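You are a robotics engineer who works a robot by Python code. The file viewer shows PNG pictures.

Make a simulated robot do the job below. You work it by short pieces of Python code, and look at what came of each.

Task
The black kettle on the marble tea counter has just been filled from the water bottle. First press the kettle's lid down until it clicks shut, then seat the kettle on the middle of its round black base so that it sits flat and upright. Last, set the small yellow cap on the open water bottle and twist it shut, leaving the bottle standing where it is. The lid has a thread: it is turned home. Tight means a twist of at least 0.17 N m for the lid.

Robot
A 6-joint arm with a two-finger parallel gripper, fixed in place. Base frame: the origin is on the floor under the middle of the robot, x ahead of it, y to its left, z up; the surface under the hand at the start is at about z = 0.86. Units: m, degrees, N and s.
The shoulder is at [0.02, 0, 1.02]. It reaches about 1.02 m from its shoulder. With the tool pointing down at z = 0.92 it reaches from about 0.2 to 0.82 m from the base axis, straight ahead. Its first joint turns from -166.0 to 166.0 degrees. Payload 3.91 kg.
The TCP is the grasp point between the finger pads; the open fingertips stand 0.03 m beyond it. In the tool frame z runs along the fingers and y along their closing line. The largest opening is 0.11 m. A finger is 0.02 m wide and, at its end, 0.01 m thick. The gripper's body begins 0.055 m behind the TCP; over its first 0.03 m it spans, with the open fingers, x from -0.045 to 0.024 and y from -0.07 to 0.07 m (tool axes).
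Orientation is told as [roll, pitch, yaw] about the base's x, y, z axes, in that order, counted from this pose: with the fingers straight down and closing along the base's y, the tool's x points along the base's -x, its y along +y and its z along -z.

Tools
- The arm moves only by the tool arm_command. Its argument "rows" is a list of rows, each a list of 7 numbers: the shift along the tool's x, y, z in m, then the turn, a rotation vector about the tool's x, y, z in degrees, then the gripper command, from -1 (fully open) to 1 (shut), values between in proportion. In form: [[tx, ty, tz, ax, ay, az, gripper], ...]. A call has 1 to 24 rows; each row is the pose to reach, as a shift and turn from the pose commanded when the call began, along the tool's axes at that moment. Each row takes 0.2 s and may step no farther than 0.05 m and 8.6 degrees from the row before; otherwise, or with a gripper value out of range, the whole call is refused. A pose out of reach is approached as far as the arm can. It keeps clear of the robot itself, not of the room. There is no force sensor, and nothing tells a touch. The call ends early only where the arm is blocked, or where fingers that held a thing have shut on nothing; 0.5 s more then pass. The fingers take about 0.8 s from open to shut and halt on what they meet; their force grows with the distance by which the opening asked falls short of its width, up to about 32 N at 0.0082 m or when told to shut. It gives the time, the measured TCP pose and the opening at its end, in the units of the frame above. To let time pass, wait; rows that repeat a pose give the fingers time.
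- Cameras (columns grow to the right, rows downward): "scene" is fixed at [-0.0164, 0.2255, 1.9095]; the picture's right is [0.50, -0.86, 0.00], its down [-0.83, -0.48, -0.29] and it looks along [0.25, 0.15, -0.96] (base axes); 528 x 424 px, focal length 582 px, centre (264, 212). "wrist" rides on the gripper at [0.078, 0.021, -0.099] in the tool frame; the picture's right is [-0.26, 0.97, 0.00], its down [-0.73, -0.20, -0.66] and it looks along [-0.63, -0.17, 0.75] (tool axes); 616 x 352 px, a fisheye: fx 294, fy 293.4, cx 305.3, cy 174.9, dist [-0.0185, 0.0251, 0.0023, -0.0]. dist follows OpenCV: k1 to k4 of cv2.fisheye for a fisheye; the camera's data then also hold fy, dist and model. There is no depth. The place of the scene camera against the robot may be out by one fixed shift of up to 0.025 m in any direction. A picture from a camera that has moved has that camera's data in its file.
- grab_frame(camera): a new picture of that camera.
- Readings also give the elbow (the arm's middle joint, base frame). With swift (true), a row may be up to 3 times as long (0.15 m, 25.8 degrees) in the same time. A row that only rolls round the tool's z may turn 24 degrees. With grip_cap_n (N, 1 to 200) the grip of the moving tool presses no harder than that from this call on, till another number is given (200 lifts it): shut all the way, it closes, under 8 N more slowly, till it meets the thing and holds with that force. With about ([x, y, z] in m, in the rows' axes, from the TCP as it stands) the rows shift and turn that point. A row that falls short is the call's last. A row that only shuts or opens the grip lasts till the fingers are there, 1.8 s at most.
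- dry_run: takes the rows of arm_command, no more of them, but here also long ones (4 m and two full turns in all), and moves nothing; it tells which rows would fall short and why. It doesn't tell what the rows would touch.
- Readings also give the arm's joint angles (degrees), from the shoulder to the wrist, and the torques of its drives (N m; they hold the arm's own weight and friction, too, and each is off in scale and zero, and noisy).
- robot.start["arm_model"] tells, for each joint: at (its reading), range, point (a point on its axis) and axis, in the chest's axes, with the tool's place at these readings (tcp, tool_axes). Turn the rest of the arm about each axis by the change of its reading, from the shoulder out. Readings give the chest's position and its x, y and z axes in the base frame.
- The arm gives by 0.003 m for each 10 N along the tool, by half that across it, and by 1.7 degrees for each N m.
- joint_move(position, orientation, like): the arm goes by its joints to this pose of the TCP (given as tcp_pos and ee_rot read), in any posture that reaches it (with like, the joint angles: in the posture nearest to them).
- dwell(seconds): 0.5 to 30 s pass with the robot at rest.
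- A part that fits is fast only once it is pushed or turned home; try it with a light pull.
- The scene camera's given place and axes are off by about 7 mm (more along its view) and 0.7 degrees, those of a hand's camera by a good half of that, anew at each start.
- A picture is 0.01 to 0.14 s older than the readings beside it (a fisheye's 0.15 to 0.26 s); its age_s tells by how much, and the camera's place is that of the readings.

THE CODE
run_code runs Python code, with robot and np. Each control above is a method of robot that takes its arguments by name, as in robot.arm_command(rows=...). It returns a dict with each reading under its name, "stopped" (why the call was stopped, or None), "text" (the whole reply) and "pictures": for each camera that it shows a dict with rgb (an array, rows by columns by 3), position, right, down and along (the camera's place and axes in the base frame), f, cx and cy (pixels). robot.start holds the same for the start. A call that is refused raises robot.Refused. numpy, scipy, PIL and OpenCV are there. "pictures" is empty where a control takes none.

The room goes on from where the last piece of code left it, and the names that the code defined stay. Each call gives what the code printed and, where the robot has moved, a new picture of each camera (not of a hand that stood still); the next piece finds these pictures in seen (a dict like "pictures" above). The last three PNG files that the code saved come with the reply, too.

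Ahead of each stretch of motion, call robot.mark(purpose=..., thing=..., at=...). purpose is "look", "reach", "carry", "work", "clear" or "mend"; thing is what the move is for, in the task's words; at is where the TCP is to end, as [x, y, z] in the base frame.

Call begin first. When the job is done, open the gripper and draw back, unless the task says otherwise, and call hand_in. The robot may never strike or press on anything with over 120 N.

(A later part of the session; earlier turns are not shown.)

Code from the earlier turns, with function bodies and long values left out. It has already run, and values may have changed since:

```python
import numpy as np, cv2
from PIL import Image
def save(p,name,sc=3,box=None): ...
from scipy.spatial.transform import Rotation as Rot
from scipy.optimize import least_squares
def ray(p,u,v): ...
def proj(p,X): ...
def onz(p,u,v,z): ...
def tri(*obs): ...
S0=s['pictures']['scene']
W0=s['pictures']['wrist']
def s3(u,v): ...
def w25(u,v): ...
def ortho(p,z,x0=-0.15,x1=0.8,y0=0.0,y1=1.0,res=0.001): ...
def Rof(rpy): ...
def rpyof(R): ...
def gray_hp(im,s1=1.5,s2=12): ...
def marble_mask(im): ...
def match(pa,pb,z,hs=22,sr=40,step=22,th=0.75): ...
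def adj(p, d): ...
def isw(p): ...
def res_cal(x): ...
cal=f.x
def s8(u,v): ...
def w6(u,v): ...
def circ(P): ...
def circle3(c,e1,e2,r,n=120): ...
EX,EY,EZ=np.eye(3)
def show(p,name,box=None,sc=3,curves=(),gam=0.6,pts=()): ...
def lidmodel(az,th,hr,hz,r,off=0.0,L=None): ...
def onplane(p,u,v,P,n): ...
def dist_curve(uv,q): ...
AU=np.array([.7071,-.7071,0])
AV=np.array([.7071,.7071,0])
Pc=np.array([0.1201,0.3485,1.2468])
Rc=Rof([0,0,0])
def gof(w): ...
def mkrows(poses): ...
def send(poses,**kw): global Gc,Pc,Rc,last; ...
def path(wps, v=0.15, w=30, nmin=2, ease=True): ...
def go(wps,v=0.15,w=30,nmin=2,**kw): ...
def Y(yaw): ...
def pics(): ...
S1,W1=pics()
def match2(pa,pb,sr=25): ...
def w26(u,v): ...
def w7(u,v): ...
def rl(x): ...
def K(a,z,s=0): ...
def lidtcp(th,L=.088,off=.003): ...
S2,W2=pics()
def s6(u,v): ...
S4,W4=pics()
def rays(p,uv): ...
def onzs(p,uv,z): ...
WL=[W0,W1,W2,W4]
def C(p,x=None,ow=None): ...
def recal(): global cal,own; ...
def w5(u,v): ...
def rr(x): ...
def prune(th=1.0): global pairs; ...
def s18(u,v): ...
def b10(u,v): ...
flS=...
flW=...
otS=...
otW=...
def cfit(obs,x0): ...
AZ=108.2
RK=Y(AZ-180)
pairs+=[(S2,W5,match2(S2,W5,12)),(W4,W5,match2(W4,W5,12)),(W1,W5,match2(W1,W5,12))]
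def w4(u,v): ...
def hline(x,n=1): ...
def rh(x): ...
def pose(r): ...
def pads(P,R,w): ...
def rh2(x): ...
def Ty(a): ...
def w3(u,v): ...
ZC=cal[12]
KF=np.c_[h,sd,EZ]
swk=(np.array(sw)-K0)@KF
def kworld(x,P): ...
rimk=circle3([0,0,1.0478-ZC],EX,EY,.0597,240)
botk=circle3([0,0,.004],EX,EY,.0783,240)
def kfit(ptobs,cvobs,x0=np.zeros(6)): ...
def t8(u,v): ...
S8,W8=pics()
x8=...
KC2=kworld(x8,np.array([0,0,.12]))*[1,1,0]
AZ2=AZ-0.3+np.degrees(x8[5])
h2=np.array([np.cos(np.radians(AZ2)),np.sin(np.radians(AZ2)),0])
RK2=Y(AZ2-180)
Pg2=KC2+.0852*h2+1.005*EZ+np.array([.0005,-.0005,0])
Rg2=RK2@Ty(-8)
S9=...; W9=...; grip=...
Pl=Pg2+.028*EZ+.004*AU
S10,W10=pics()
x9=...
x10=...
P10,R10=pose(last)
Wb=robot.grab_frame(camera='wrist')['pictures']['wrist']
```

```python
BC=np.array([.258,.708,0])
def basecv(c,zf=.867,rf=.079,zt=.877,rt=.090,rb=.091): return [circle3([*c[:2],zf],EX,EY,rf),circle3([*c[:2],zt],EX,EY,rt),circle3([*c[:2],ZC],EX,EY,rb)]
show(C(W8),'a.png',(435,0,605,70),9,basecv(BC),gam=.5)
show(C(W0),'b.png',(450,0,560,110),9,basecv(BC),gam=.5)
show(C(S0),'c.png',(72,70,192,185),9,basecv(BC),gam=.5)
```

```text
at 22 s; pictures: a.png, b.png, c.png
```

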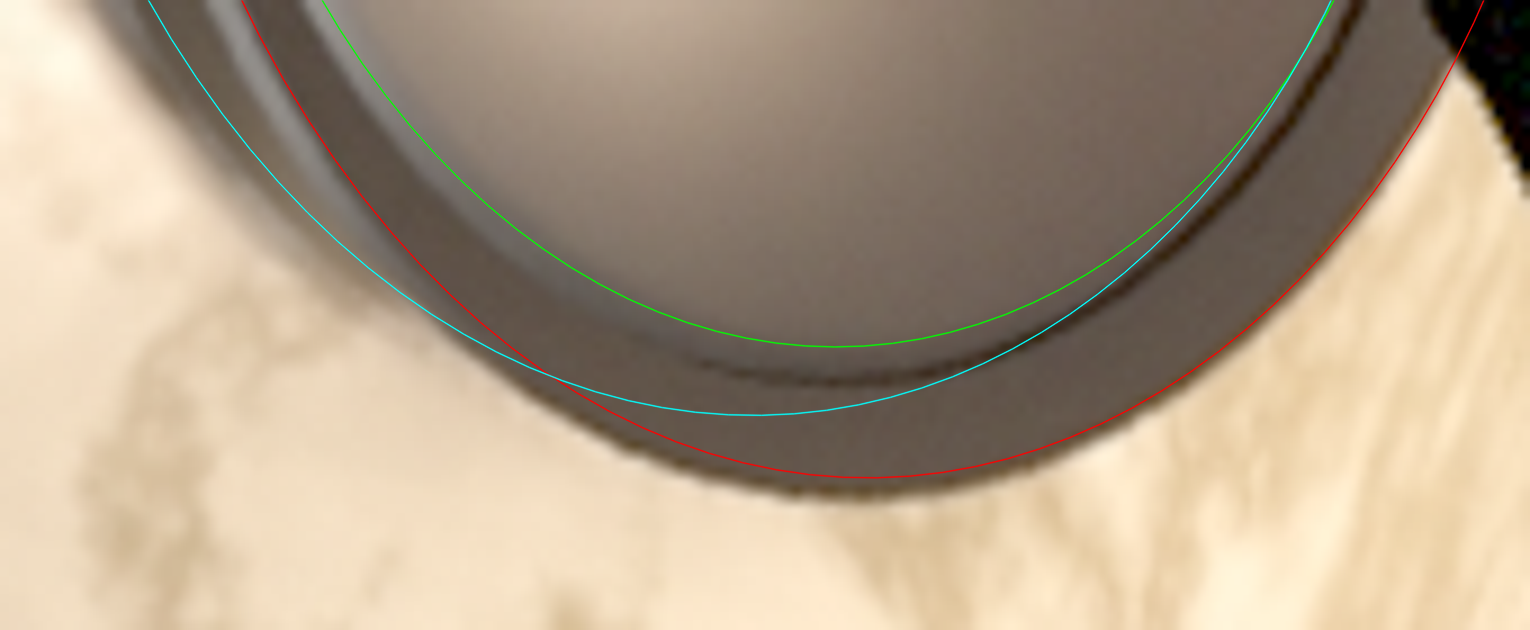

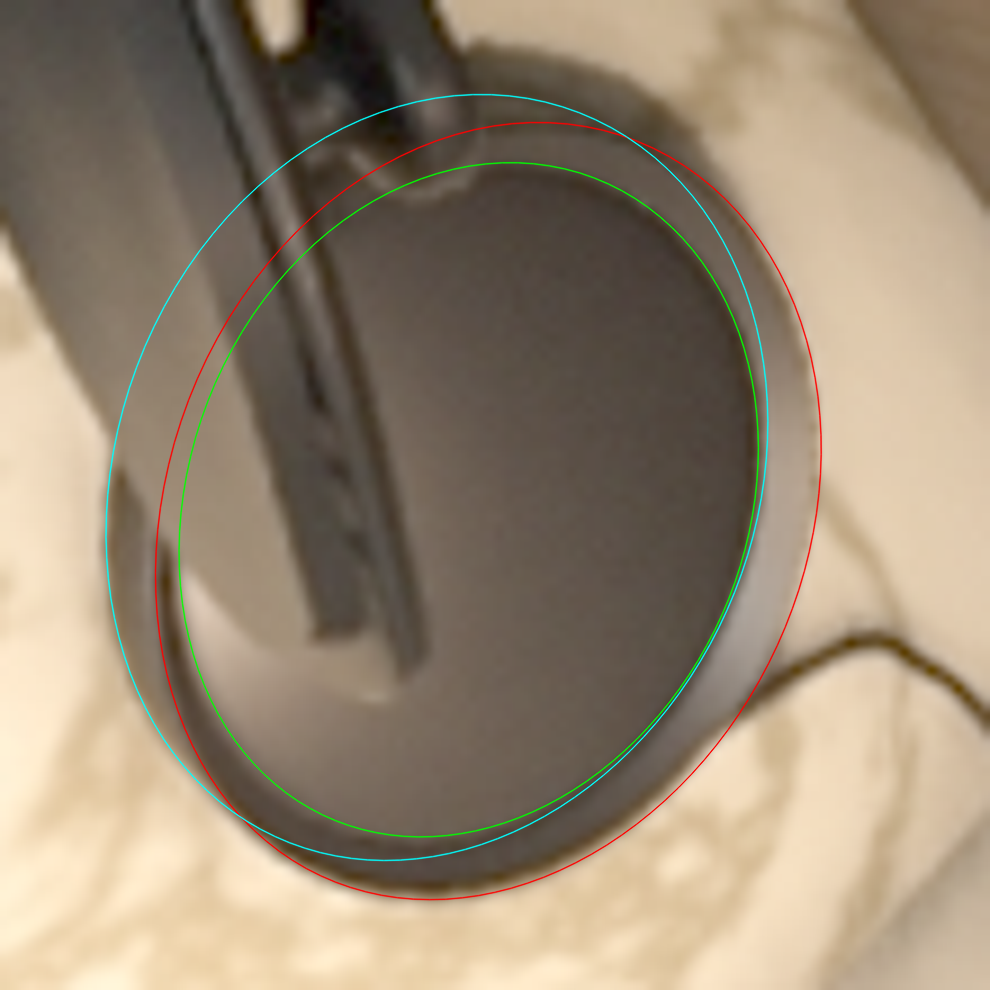

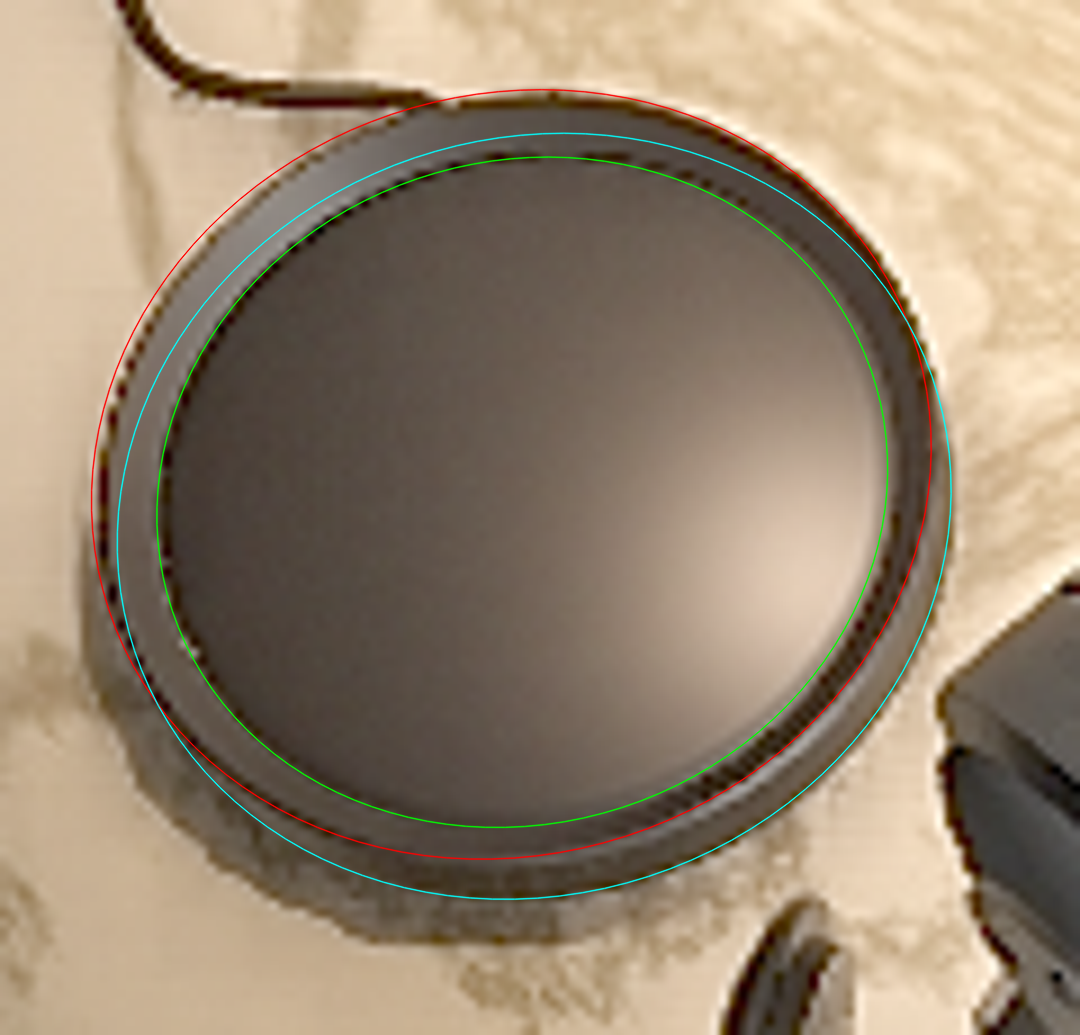

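```python
WL.append(W8);pairs+=[(S2,W8,match(C(S2),C(W8),ZC,hs=18,sr=10,step=15)),(W4,W8,match2(W4,W8,10)),(W0,W8,match(C(W0),C(W8),ZC,hs=18,sr=10,step=15))];recal();prune();recal()
def a9(u,v): return (435+(u+.5)/9-.5,(v+.5)/9-.5)
fl8=[a9(*q) for q in [(1358,5),(1300,105),(1210,215),(1100,300),(980,360),(850,383),(720,370),(560,298),(430,180),(320,35)]]
ot8=[a9(*q) for q in [(1440,90),(1360,215),(1260,335),(1130,430),(990,490),(850,503),(700,482),(560,420),(470,360)]]
def rb_(x):
    r=[]
    for z,rad,obs in((x[2],x[3],[(S0,flS),(W0,flW),(W8,fl8)]),(x[4],x[5],[(S0,otS),(W0,otW),(W8,ot8)])):
        for P,L in obs: r.append(np.linalg.norm(onzs(C(P),np.array(L),z)[:,:2]-x[:2],axis=1)-rad)
    return np.concatenate(r)*1000
g=least_squares(rb_,[.258,.708,.87,.079,.877,.09],x_scale=.01);print(g.x,g.fun.std());bx=g.x
BC=np.array([*bx[:2],0])
# kettle in the hand
Rk10=KF@Rot.from_rotvec(x10[3:]-[np.radians(.5),0,0]).as_matrix();Pk10=kworld(x10,np.zeros(3))-.001*EZ
Rin=Rc.T@Rk10;Pin=Rc.T@(Pk10-Pc);print(Pin)
def hand_for(c,az):
    R=Rot.from_euler('z',az,degrees=True).as_matrix()@Rin.T;return np.array(c)-R@Pin,R
def UV(u,v,z): return u*AU+v*AV+z*EZ
print('kettle uv',Pk10@AU,Pk10@AV,'base uv',BC@AU,BC@AV)
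kw=[(UV(-.228,.425,.892),120),(UV(-.222,.445,.897),145),(UV(-.240,.505,.897),185),(UV(-.295,.61,.897),212),(BC+.893*EZ,220)]
wps=[(*hand_for(*a),1.0) for a in kw]
ps=path(wps,v=.09,w=30);print(len(ps))
hp=np.array([(0.093,0.037,-.125),(0.104,0.014,-.125),(.024,-.07,-.085),(.024,.07,-.085),(-.045,-.07,-.085)])
for P,R,_ in ps:
    c=P+R@Pin;wr=P+R@[0,0,-.205]
    print('hand-wall %.3f wrist-wall %.3f shelf %.3f bottle %.3f kz %.3f'%(((P+hp@R.T)@AU).min()+.469,wr@AU-.07+.469,-((wr@AV-.619)*.788+(wr[2]-1.3)*.616),np.linalg.norm(c[:2]-[.380,.513])-.083-.034,c[2]))
print(robot.dry_run(rows=mkrows(ps[:24]))['text'])
```

```text
[-0.0007  0.0028  0.0052 -0.0092 -0.0145 -0.0087  0.0014 -0.0014 -0.004
 -0.0087 -0.0022  0.0062  0.8554] [-0.5285 -0.8294 -0.4995] [-0.4964 -0.1289  0.3566] 0.6510345880646111 
sigma [0.0038 0.0036 0.0048 0.0032 0.0034 0.0053 0.0012 0.0026 0.0032 0.0014
 0.0037 0.0041 0.004 ]
[59, 42, 46, 49, 19, 28, 48, 39, 3, 30, 12, 12, 23, 5]
[-0.001   0.0023  0.0047 -0.0097 -0.0142 -0.0087  0.0013 -0.0015 -0.0039
 -0.0086 -0.0022  0.0065  0.8554] [-0.5568 -0.8156 -0.4967] [-0.4916 -0.1286  0.3724] 0.3389328614995936 
sigma [0.0038 0.0036 0.0048 0.0032 0.0034 0.0053 0.0013 0.0026 0.0032 0.0014
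 0.0037 0.0042 0.004 ]
[0.2565 0.7053 0.8714 0.0789 0.8782 0.0898] 0.9543731248165062
[-0.0384 -0.0023  0.1654]
kettle uv -0.26605128778453113 0.41018907323474013 base uv -0.3173348255034024 0.6801074152433163
24
hand-wall 0.042 wrist-wall 0.046 shelf 0.165 bottle 0.157 kz 0.879
hand-wall 0.041 wrist-wall 0.045 shelf 0.162 bottle 0.144 kz 0.884
hand-wall 0.038 wrist-wall 0.041 shelf 0.162 bottle 0.131 kz 0.891
hand-wall 0.035 wrist-wall 0.040 shelf 0.167 bottle 0.124 kz 0.893
hand-wall 0.034 wrist-wall 0.041 shelf 0.174 bottle 0.120 kz 0.895
hand-wall 0.033 wrist-wall 0.042 shelf 0.182 bottle 0.116 kz 0.896
hand-wall 0.032 wrist-wall 0.043 shelf 0.188 bottle 0.111 kz 0.897
hand-wall 0.034 wrist-wall 0.044 shelf 0.193 bottle 0.106 kz 0.897
hand-wall 0.037 wrist-wall 0.046 shelf 0.196 bottle 0.100 kz 0.897
hand-wall 0.042 wrist-wall 0.049 shelf 0.200 bottle 0.094 kz 0.897
hand-wall 0.046 wrist-wall 0.053 shelf 0.202 bottle 0.088 kz 0.897
hand-wall 0.051 wrist-wall 0.058 shelf 0.204 bottle 0.083 kz 0.897
hand-wall 0.059 wrist-wall 0.064 shelf 0.206 bottle 0.080 kz 0.897
hand-wall 0.067 wrist-wall 0.070 shelf 0.206 bottle 0.076 kz 0.897
hand-wall 0.075 wrist-wall 0.075 shelf 0.204 bottle 0.073 kz 0.897
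hand-wall 0.079 wrist-wall 0.076 shelf 0.194 bottle 0.071 kz 0.897
hand-wall 0.082 wrist-wall 0.075 shelf 0.180 bottle 0.071 kz 0.897
hand-wall 0.080 wrist-wall 0.073 shelf 0.164 bottle 0.075 kz 0.897
hand-wall 0.077 wrist-wall 0.073 shelf 0.149 bottle 0.083 kz 0.897
hand-wall 0.074 wrist-wall 0.072 shelf 0.136 bottle 0.089 kz 0.897
hand-wall 0.073 wrist-wall 0.071 shelf 0.123 bottle 0.095 kz 0.896
hand-wall 0.071 wrist-wall 0.070 shelf 0.110 bottle 0.102 kz 0.895
hand-wall 0.070 wrist-wall 0.070 shelf 0.100 bottle 0.108 kz 0.894
hand-wall 0.070 wrist-wall 0.069 shelf 0.096 bottle 0.112 kz 0.893
every row is in reach
at 22 s; pictures: scene, wrist
```

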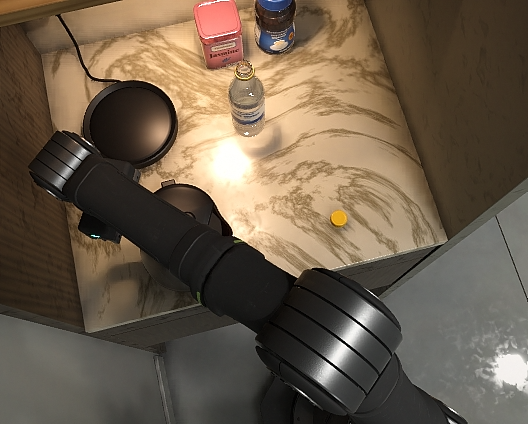

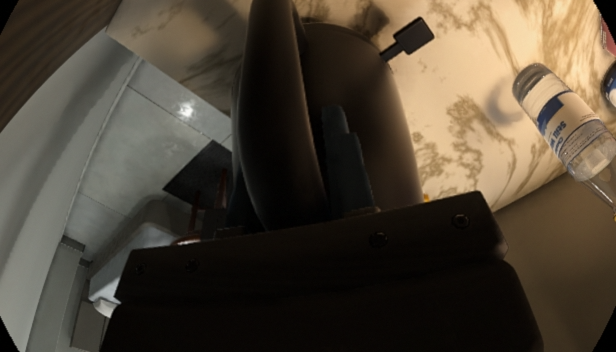

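```python
def slip(Wa,Wb):
    a,b=[cv2.cvtColor(p['rgb'],cv2.COLOR_RGB2GRAY).astype(np.float32) for p in (Wa,Wb)]
    res=cv2.matchTemplate(b[0:100,360:470],a[14:60,388:438],cv2.TM_CCOEFF_NORMED);_,mx,_,(j,i)=cv2.minMaxLoc(res);return j-28,i-14,mx
robot.mark(purpose="carry",thing="kettle",at=list(map(float,hand_for(BC+bx[2]*EZ,220)[0])))
r=go(wps[:3],v=.09,w=30)
S11,W11=pics();sl=slip(W10,W11);print(sl)
if abs(sl[1])<=4 and sl[2]>.7 and not r['stopped']:
    r=go(wps[3:],v=.09,w=30)
    S12,W12=pics();print(slip(W10,W12))
    show(C(W12),'w.png',(130,0,490,260),3,basecv(BC,*bx[2:]),gam=.4);show(C(S12),'s.png',(50,30,210,200),6,basecv(BC,*bx[2:]),gam=.5)
```

```text
t 25.3 stopped None cmd [0.1063 0.5211 1.0461] [  0.3 -15.5   5.1] | tcp [0.106, 0.5219, 1.0455] [-0.1, -15.1, 5.0] w 0.024 
   q [-86.4, 25.5, 0.0, 85.0, -16.2, 68.0, 87.3] tq [-0.52, -26.01, -0.28, -15.71, -1.68, -0.12, -0.02]
(16, 18, 0.5049980878829956)
at 25 s; pictures: scene, wrist
```

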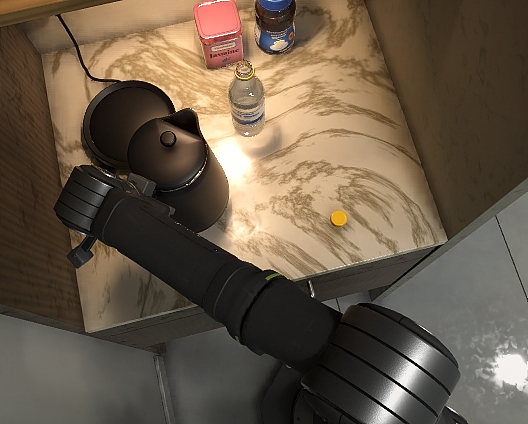

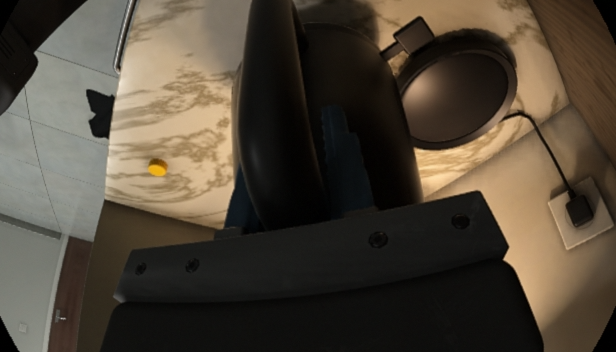

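```python
WL.append(W11);pairs+=[(S1,W11,match(C(S1),C(W11),ZC,hs=18,sr=12,step=18)),(W0,W11,match(C(W0),C(W11),ZC,hs=18,sr=12,step=18)),(S0,W11,match(C(S0),C(W11),ZC,hs=18,sr=12,step=25)),(S0,W0,match(C(S0),C(W0),ZC,hs=15,sr=8,step=25))];recal();prune();recal()
g=least_squares(rb_,bx,x_scale=.01);print(g.x,g.fun.std());bx=g.x;BC=np.array([*bx[:2],0])
def kin(P): return Pc+(Pin+np.atleast_2d(P)@Rin.T)@Rc.T
show(C(W11),'a.png',(370,0,540,165),7,basecv(BC,*bx[2:])+[kin(swk[[0,1,2,3,0]])],gam=.5)
show(C(S11),'c.png',(100,90,250,245),8,[kin(rimk),kin(botk),kin([[0,0,.2],[0,0,.228]])],gam=.5)
```

```text
[ 0.0003  0.0013  0.0053 -0.0093 -0.0154 -0.0111  0.0019  0.0003 -0.0051
 -0.0087 -0.0012  0.0044  0.8583] [-0.5343 -0.8834 -0.6355] [-0.5006 -0.0715  0.2506] 0.43103109069899487 
sigma [0.003  0.0031 0.004  0.0028 0.0027 0.004  0.0009 0.0022 0.0021 0.0013
 0.003  0.003  0.003 ]
[59, 42, 46, 49, 19, 28, 48, 39, 3, 30, 12, 12, 21, 5, 38, 44, 9, 32]
[-0.0001  0.0012  0.0051 -0.0095 -0.0151 -0.011   0.0018  0.0002 -0.0051
 -0.0087 -0.0013  0.0045  0.8582] [-0.5427 -0.864  -0.6301] [-0.5012 -0.0729  0.2573] 0.33770821692018166 
sigma [0.003  0.0031 0.004  0.0028 0.0027 0.004  0.0009 0.0022 0.0021 0.0013
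 0.003  0.003  0.003 ]
[0.2562 0.7048 0.8742 0.0787 0.881  0.0896] 0.9477563271201885
at 25 s; pictures: a.png, c.png
```

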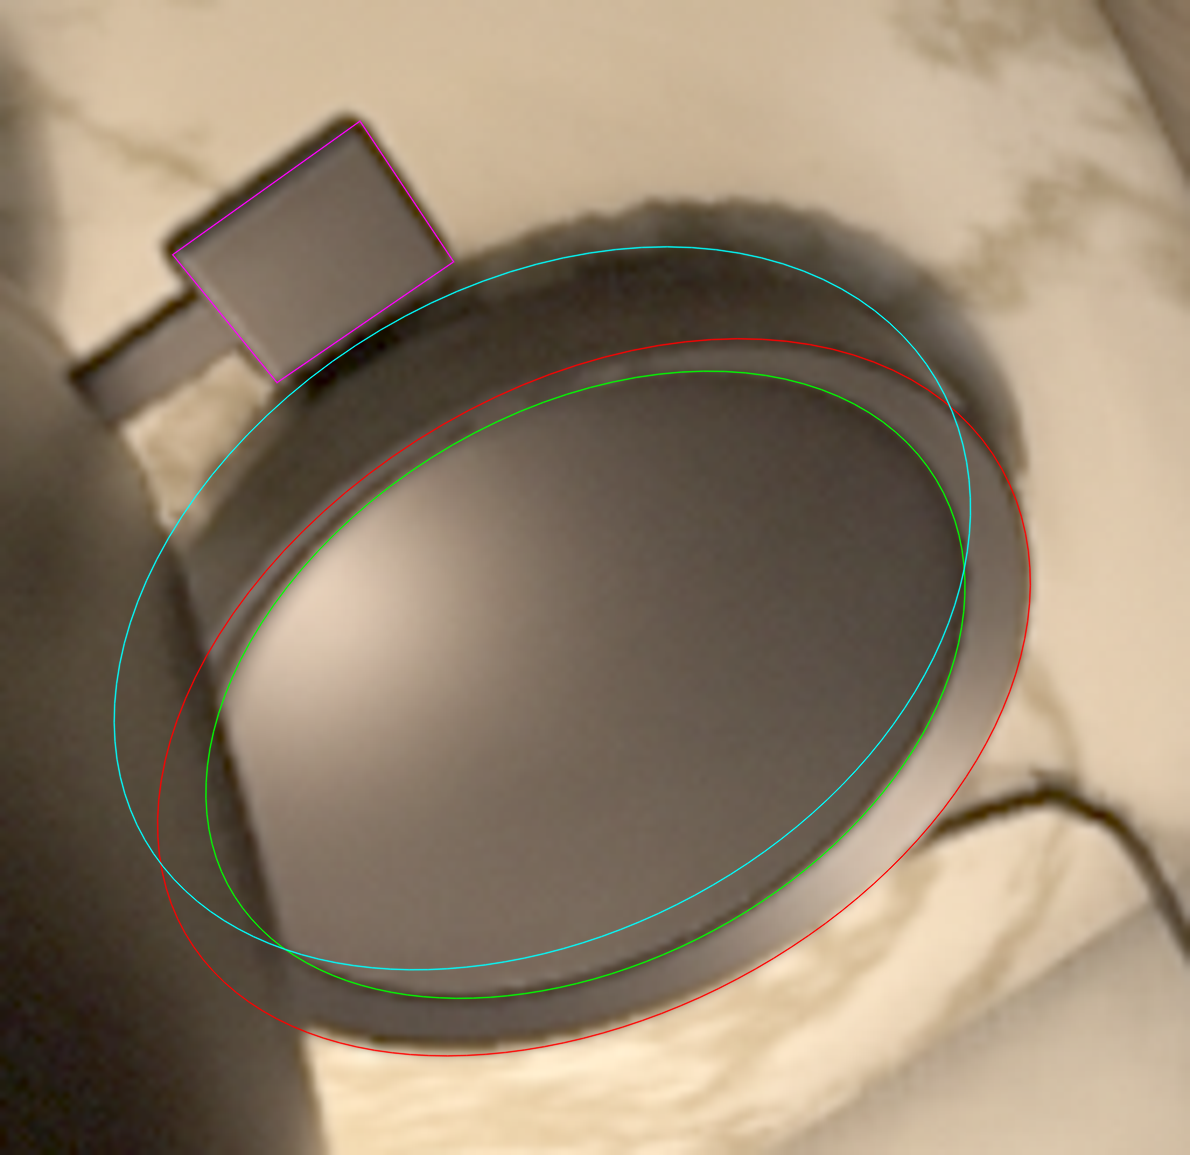

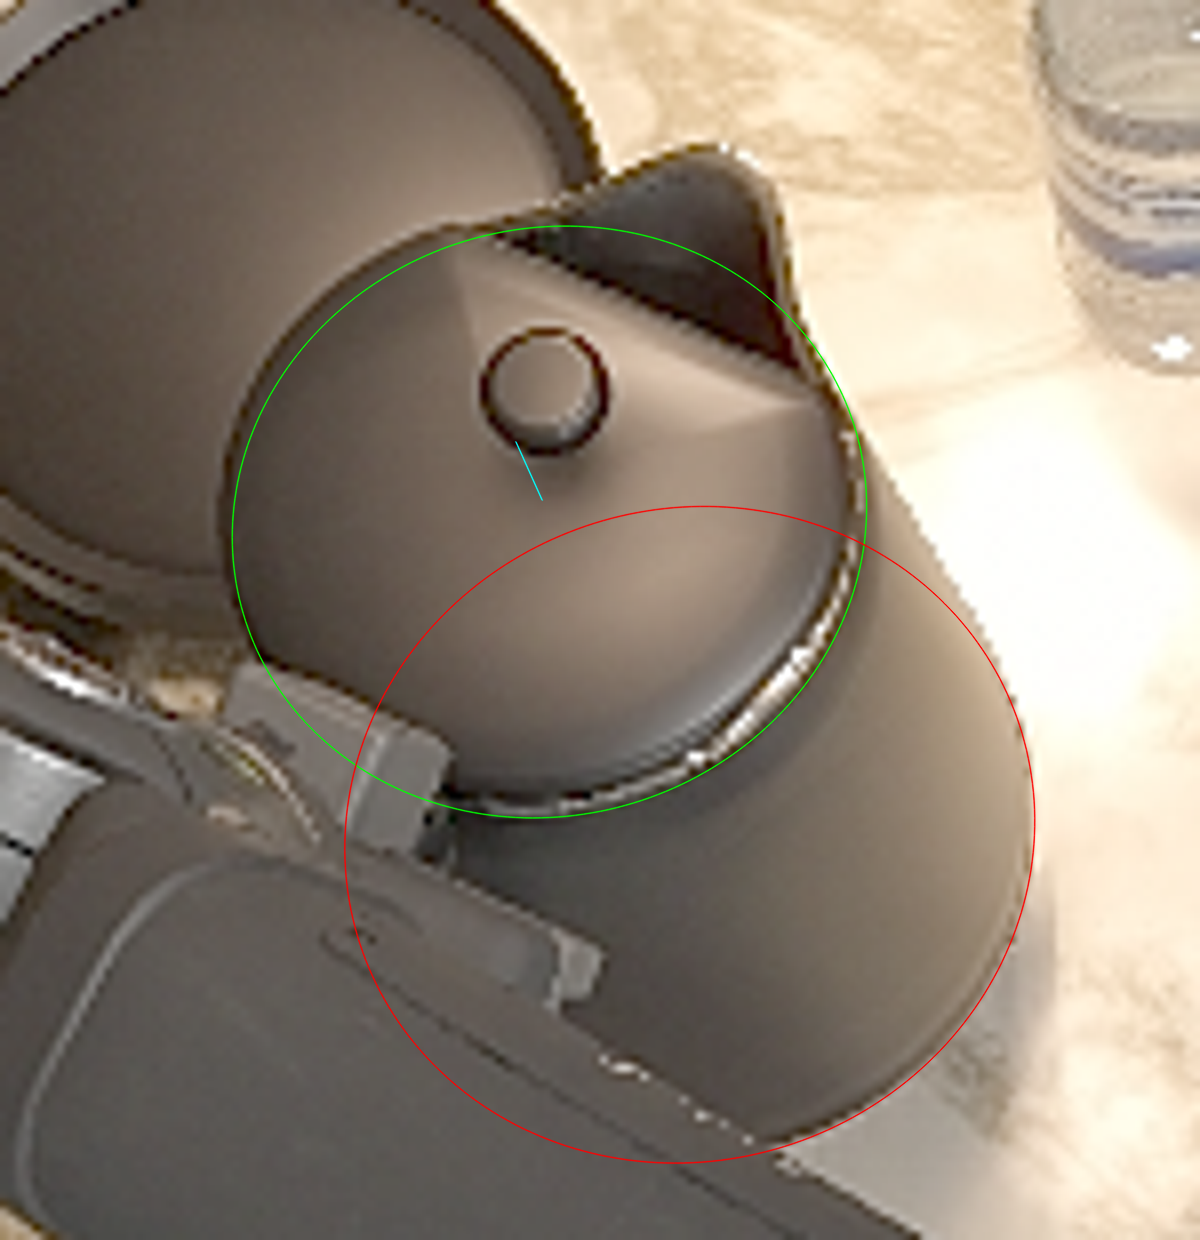

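```python
kw=[(UV(-.295,.61,.896),212),(BC+.889*EZ,220)]
r=go([(*hand_for(*a),1.0) for a in kw],v=.09,w=30)
S12,W12=pics()
show(C(W12),'w.png',(200,0,470,200),5,basecv(BC,*bx[2:])[:2]+[kin(botk),kin(swk[[0,1,2,3,0]])],gam=.4);show(C(S12),'s.png',(40,10,200,190),7,basecv(BC,*bx[2:])[:2]+[kin(botk),kin(rimk)],gam=.5)
```

```text
t 28.1 stopped None cmd [0.1931 0.6537 1.0381] [  0.3 -15.5  40.1] | tcp [0.1913, 0.6536, 1.0373] [-0.6, -15.1, 40.2] w 0.024 
   q [-78.2, 40.9, 0.0, 62.6, -10.7, 65.3, 41.5] tq [-0.25, -35.43, -0.46, -17.05, -1.21, -1.46, 0.01]
at 28 s; pictures: scene, wrist, w.png, s.png
```

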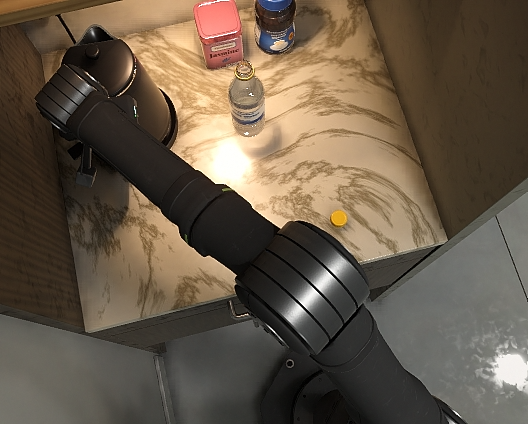

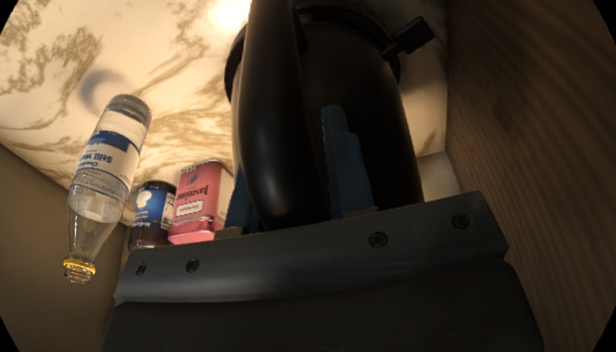

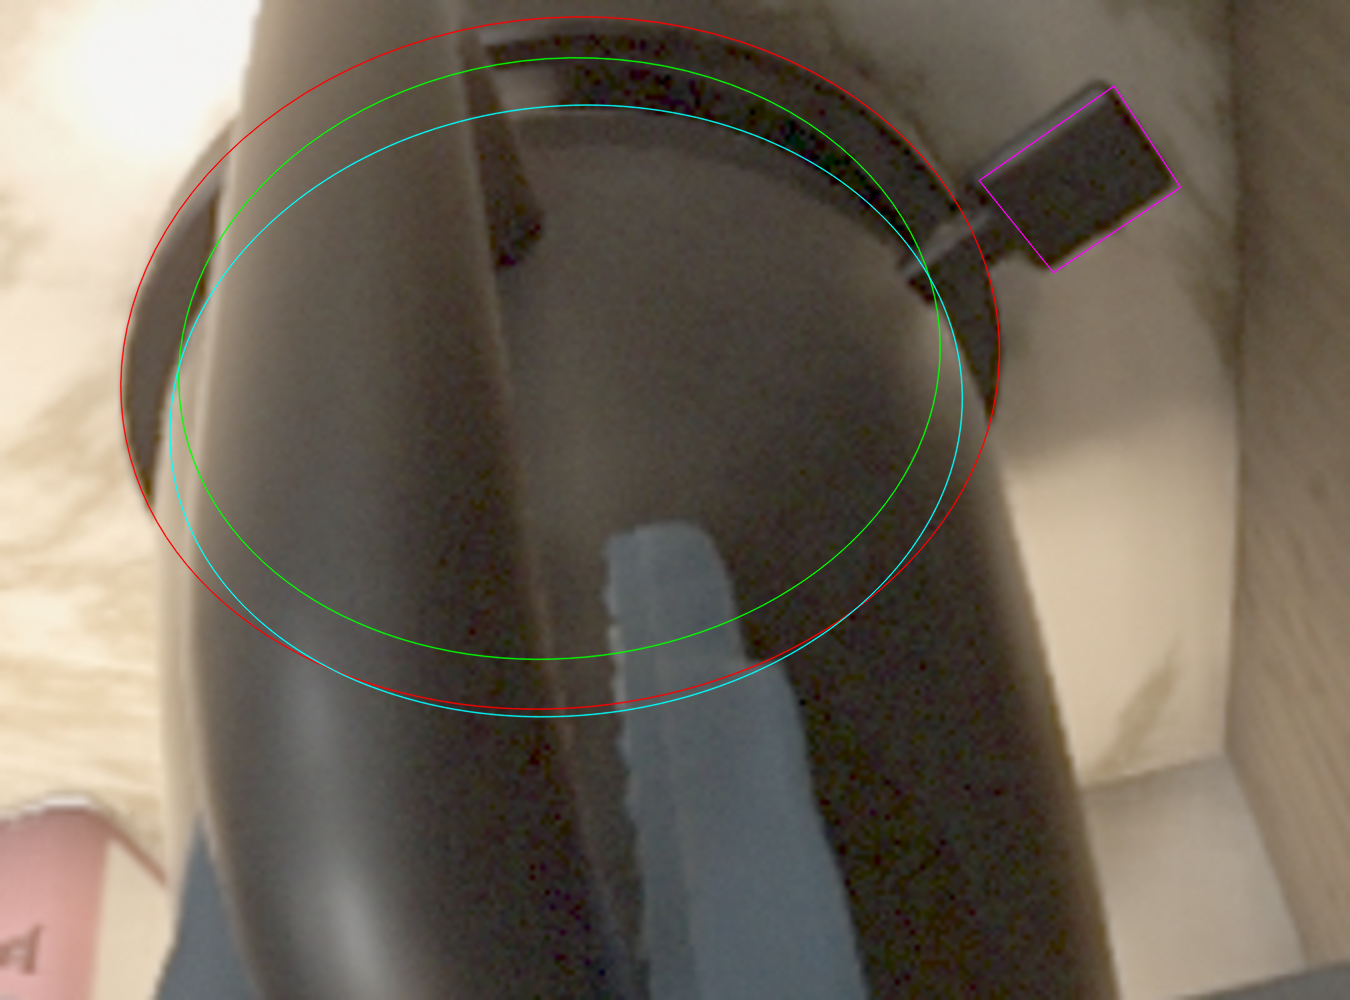

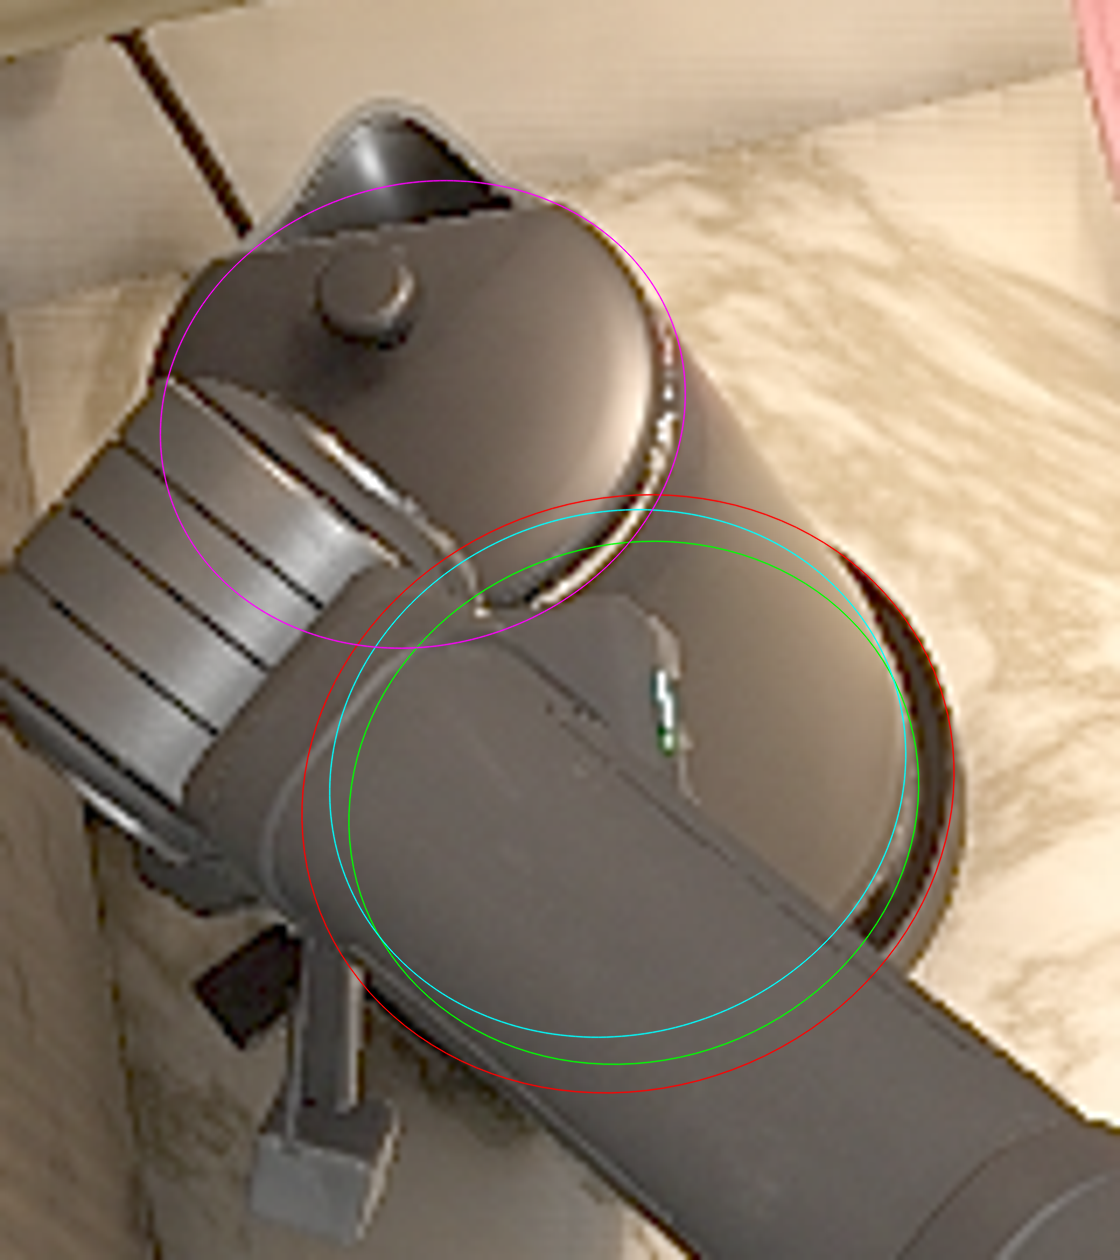

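```python
r=go([(*hand_for(BC-.0012*AU+.881*EZ,220),1.0),(*hand_for(BC-.0012*AU+.870*EZ,220),1.0)],v=.022)
S13,W13=pics()
show(C(W13),'w.png',(200,0,470,200),5,basecv(BC,*bx[2:])[:2],gam=.4);show(C(S13),'s.png',(40,10,200,190),7,basecv(BC,*bx[2:])[:2]+[kin(rimk)],gam=.5)
```

```text
t 29.7 stopped None cmd [0.1922 0.6545 1.0191] [  0.3 -15.5  40.1] | tcp [0.1913, 0.6541, 1.0212] [0.2, -15.7, 40.0] w 0.024 
   q [-78.2, 41.2, 0.0, 64.5, -10.7, 62.2, 42.1] tq [0.74, -28.99, -0.62, -13.81, -0.74, -1.26, -0.1]
at 30 s; pictures: scene, wrist, w.png, s.png
```

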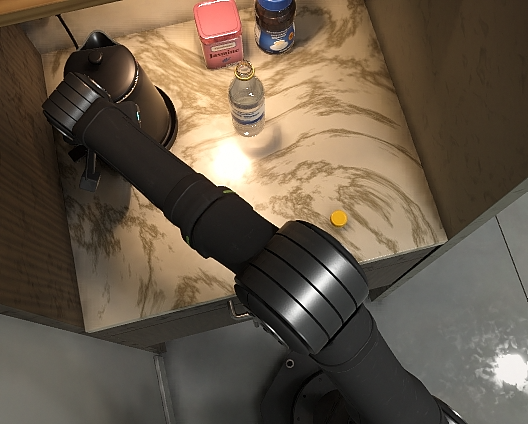

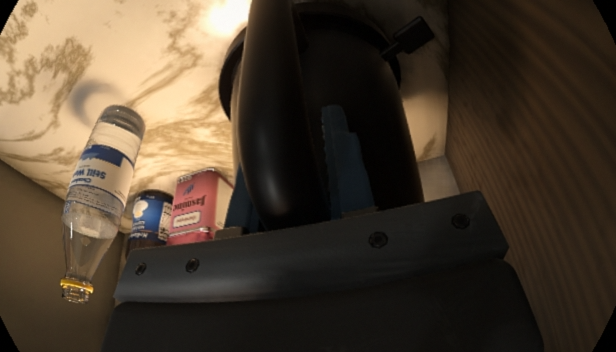

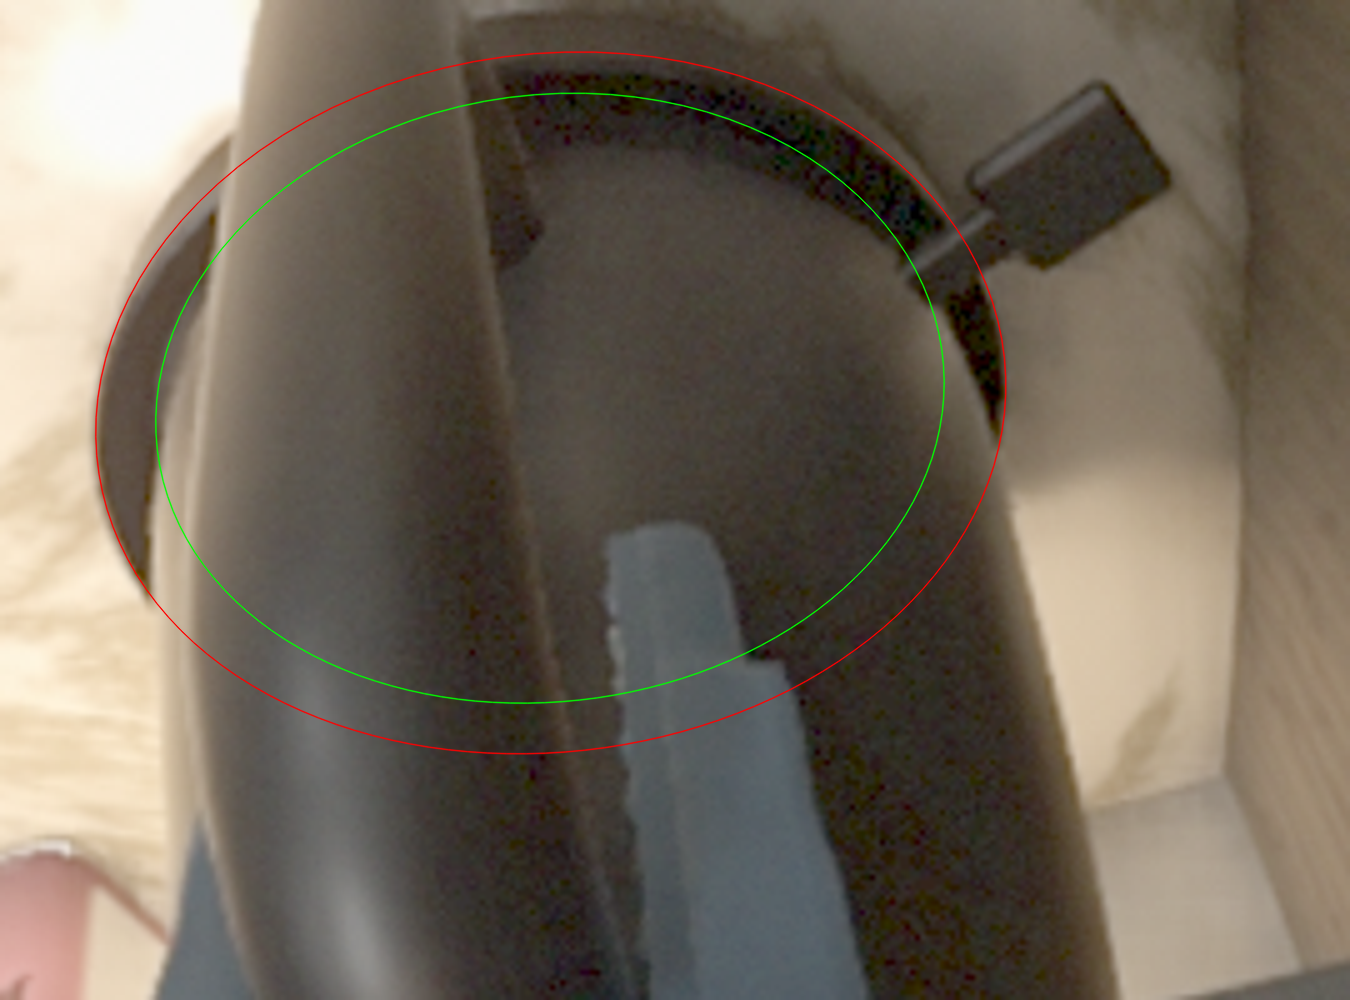

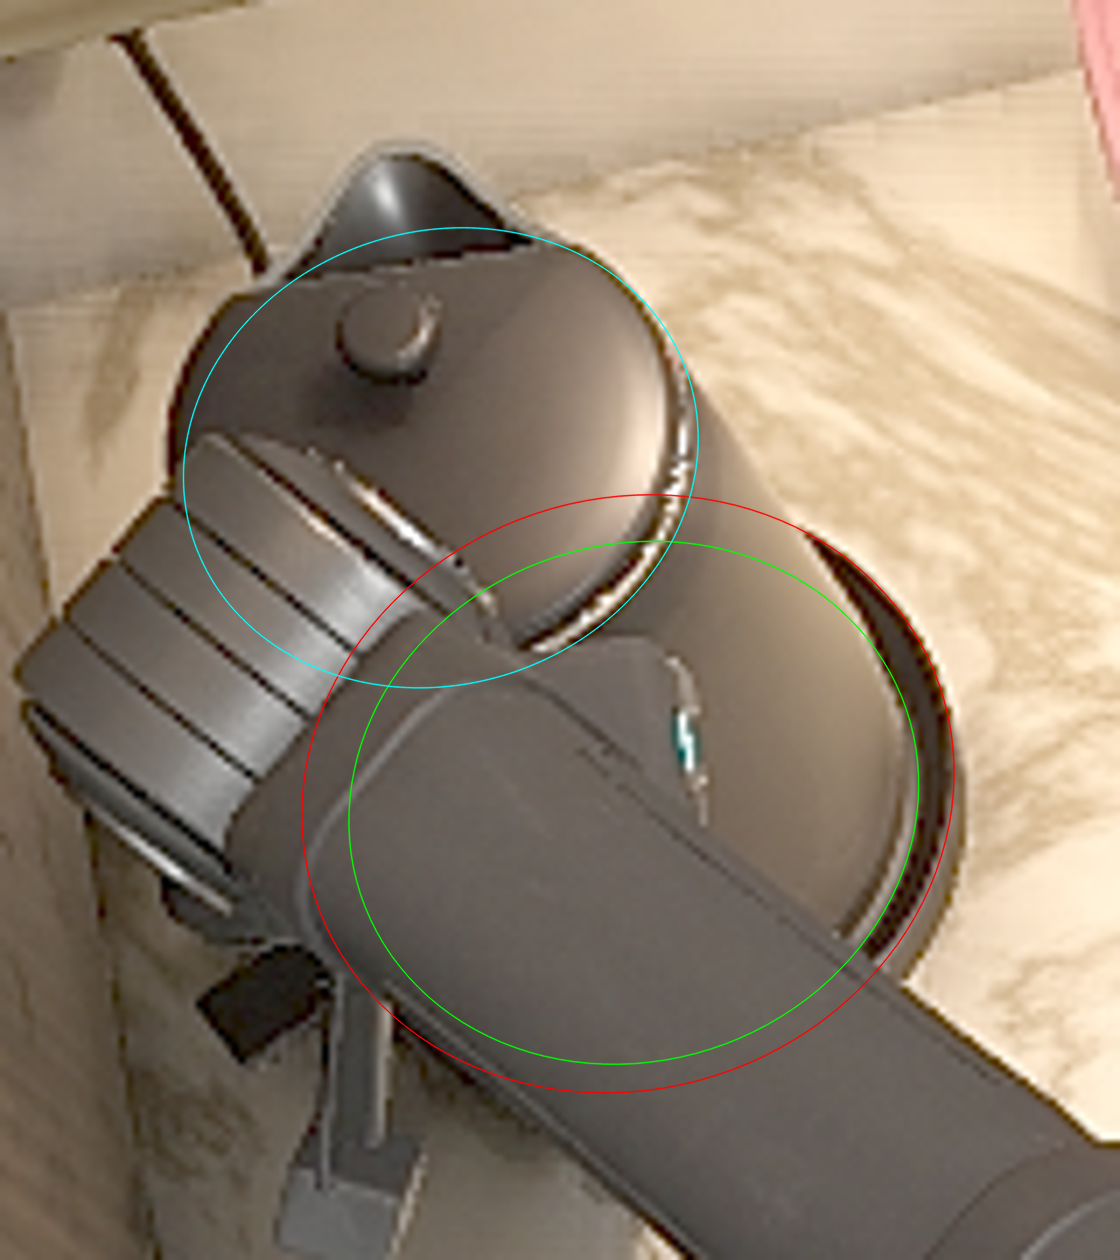

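```python
for P in (W12,W13):
    WL.append(P);pairs+=[(S1,P,match(C(S1),C(P),cal[12],hs=18,sr=8,step=18)),(S12,P,match(C(S12),C(P),cal[12],hs=18,sr=8,step=25)),(W1,P,match(C(W1),C(P),cal[12],hs=18,sr=8,step=22))]
recal();prune();recal()
show(W12,'a.png',(50,220,120,295),14,gam=.7);show(W13,'b.png',(45,240,115,315),14,gam=.7)
A=Image.open('a.png');B=Image.open('b.png');Image.fromarray(np.hstack([np.array(A),np.array(B)])).save('a.png')
show(W0,'b.png',(520,280,616,352),12,gam=.7)
show(S0,'c.png',(0,0,160,60),9,gam=.7)
```

```text
[-0.0017  0.0055  0.0065 -0.0063 -0.0134 -0.006   0.0022 -0.0012 -0.0043
 -0.0078 -0.0034  0.0086  0.8561] [-0.3632 -0.7685 -0.3457] [-0.4451 -0.1973  0.4923] 0.572874763517104 
sigma [0.0026 0.0029 0.0035 0.0025 0.0024 0.003  0.0005 0.0022 0.0019 0.0011
 0.0024 0.0022 0.003 ]
[59, 42, 46, 49, 19, 28, 48, 39, 3, 30, 12, 12, 21, 5, 38, 43, 9, 32, 30, 15, 21, 24, 10, 17]
[-0.0016  0.0037  0.0057 -0.008  -0.0137 -0.0061  0.0021 -0.001  -0.0045
 -0.0078 -0.0035  0.0085  0.8565] [-0.4581 -0.7839 -0.3515] [-0.4451 -0.1988  0.4892] 0.37858287996327783 
sigma [0.0026 0.0029 0.0033 0.0025 0.0023 0.003  0.0004 0.0021 0.0018 0.0011
 0.0023 0.0021 0.0029]
at 30 s; pictures: a.png, b.png, c.png
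```

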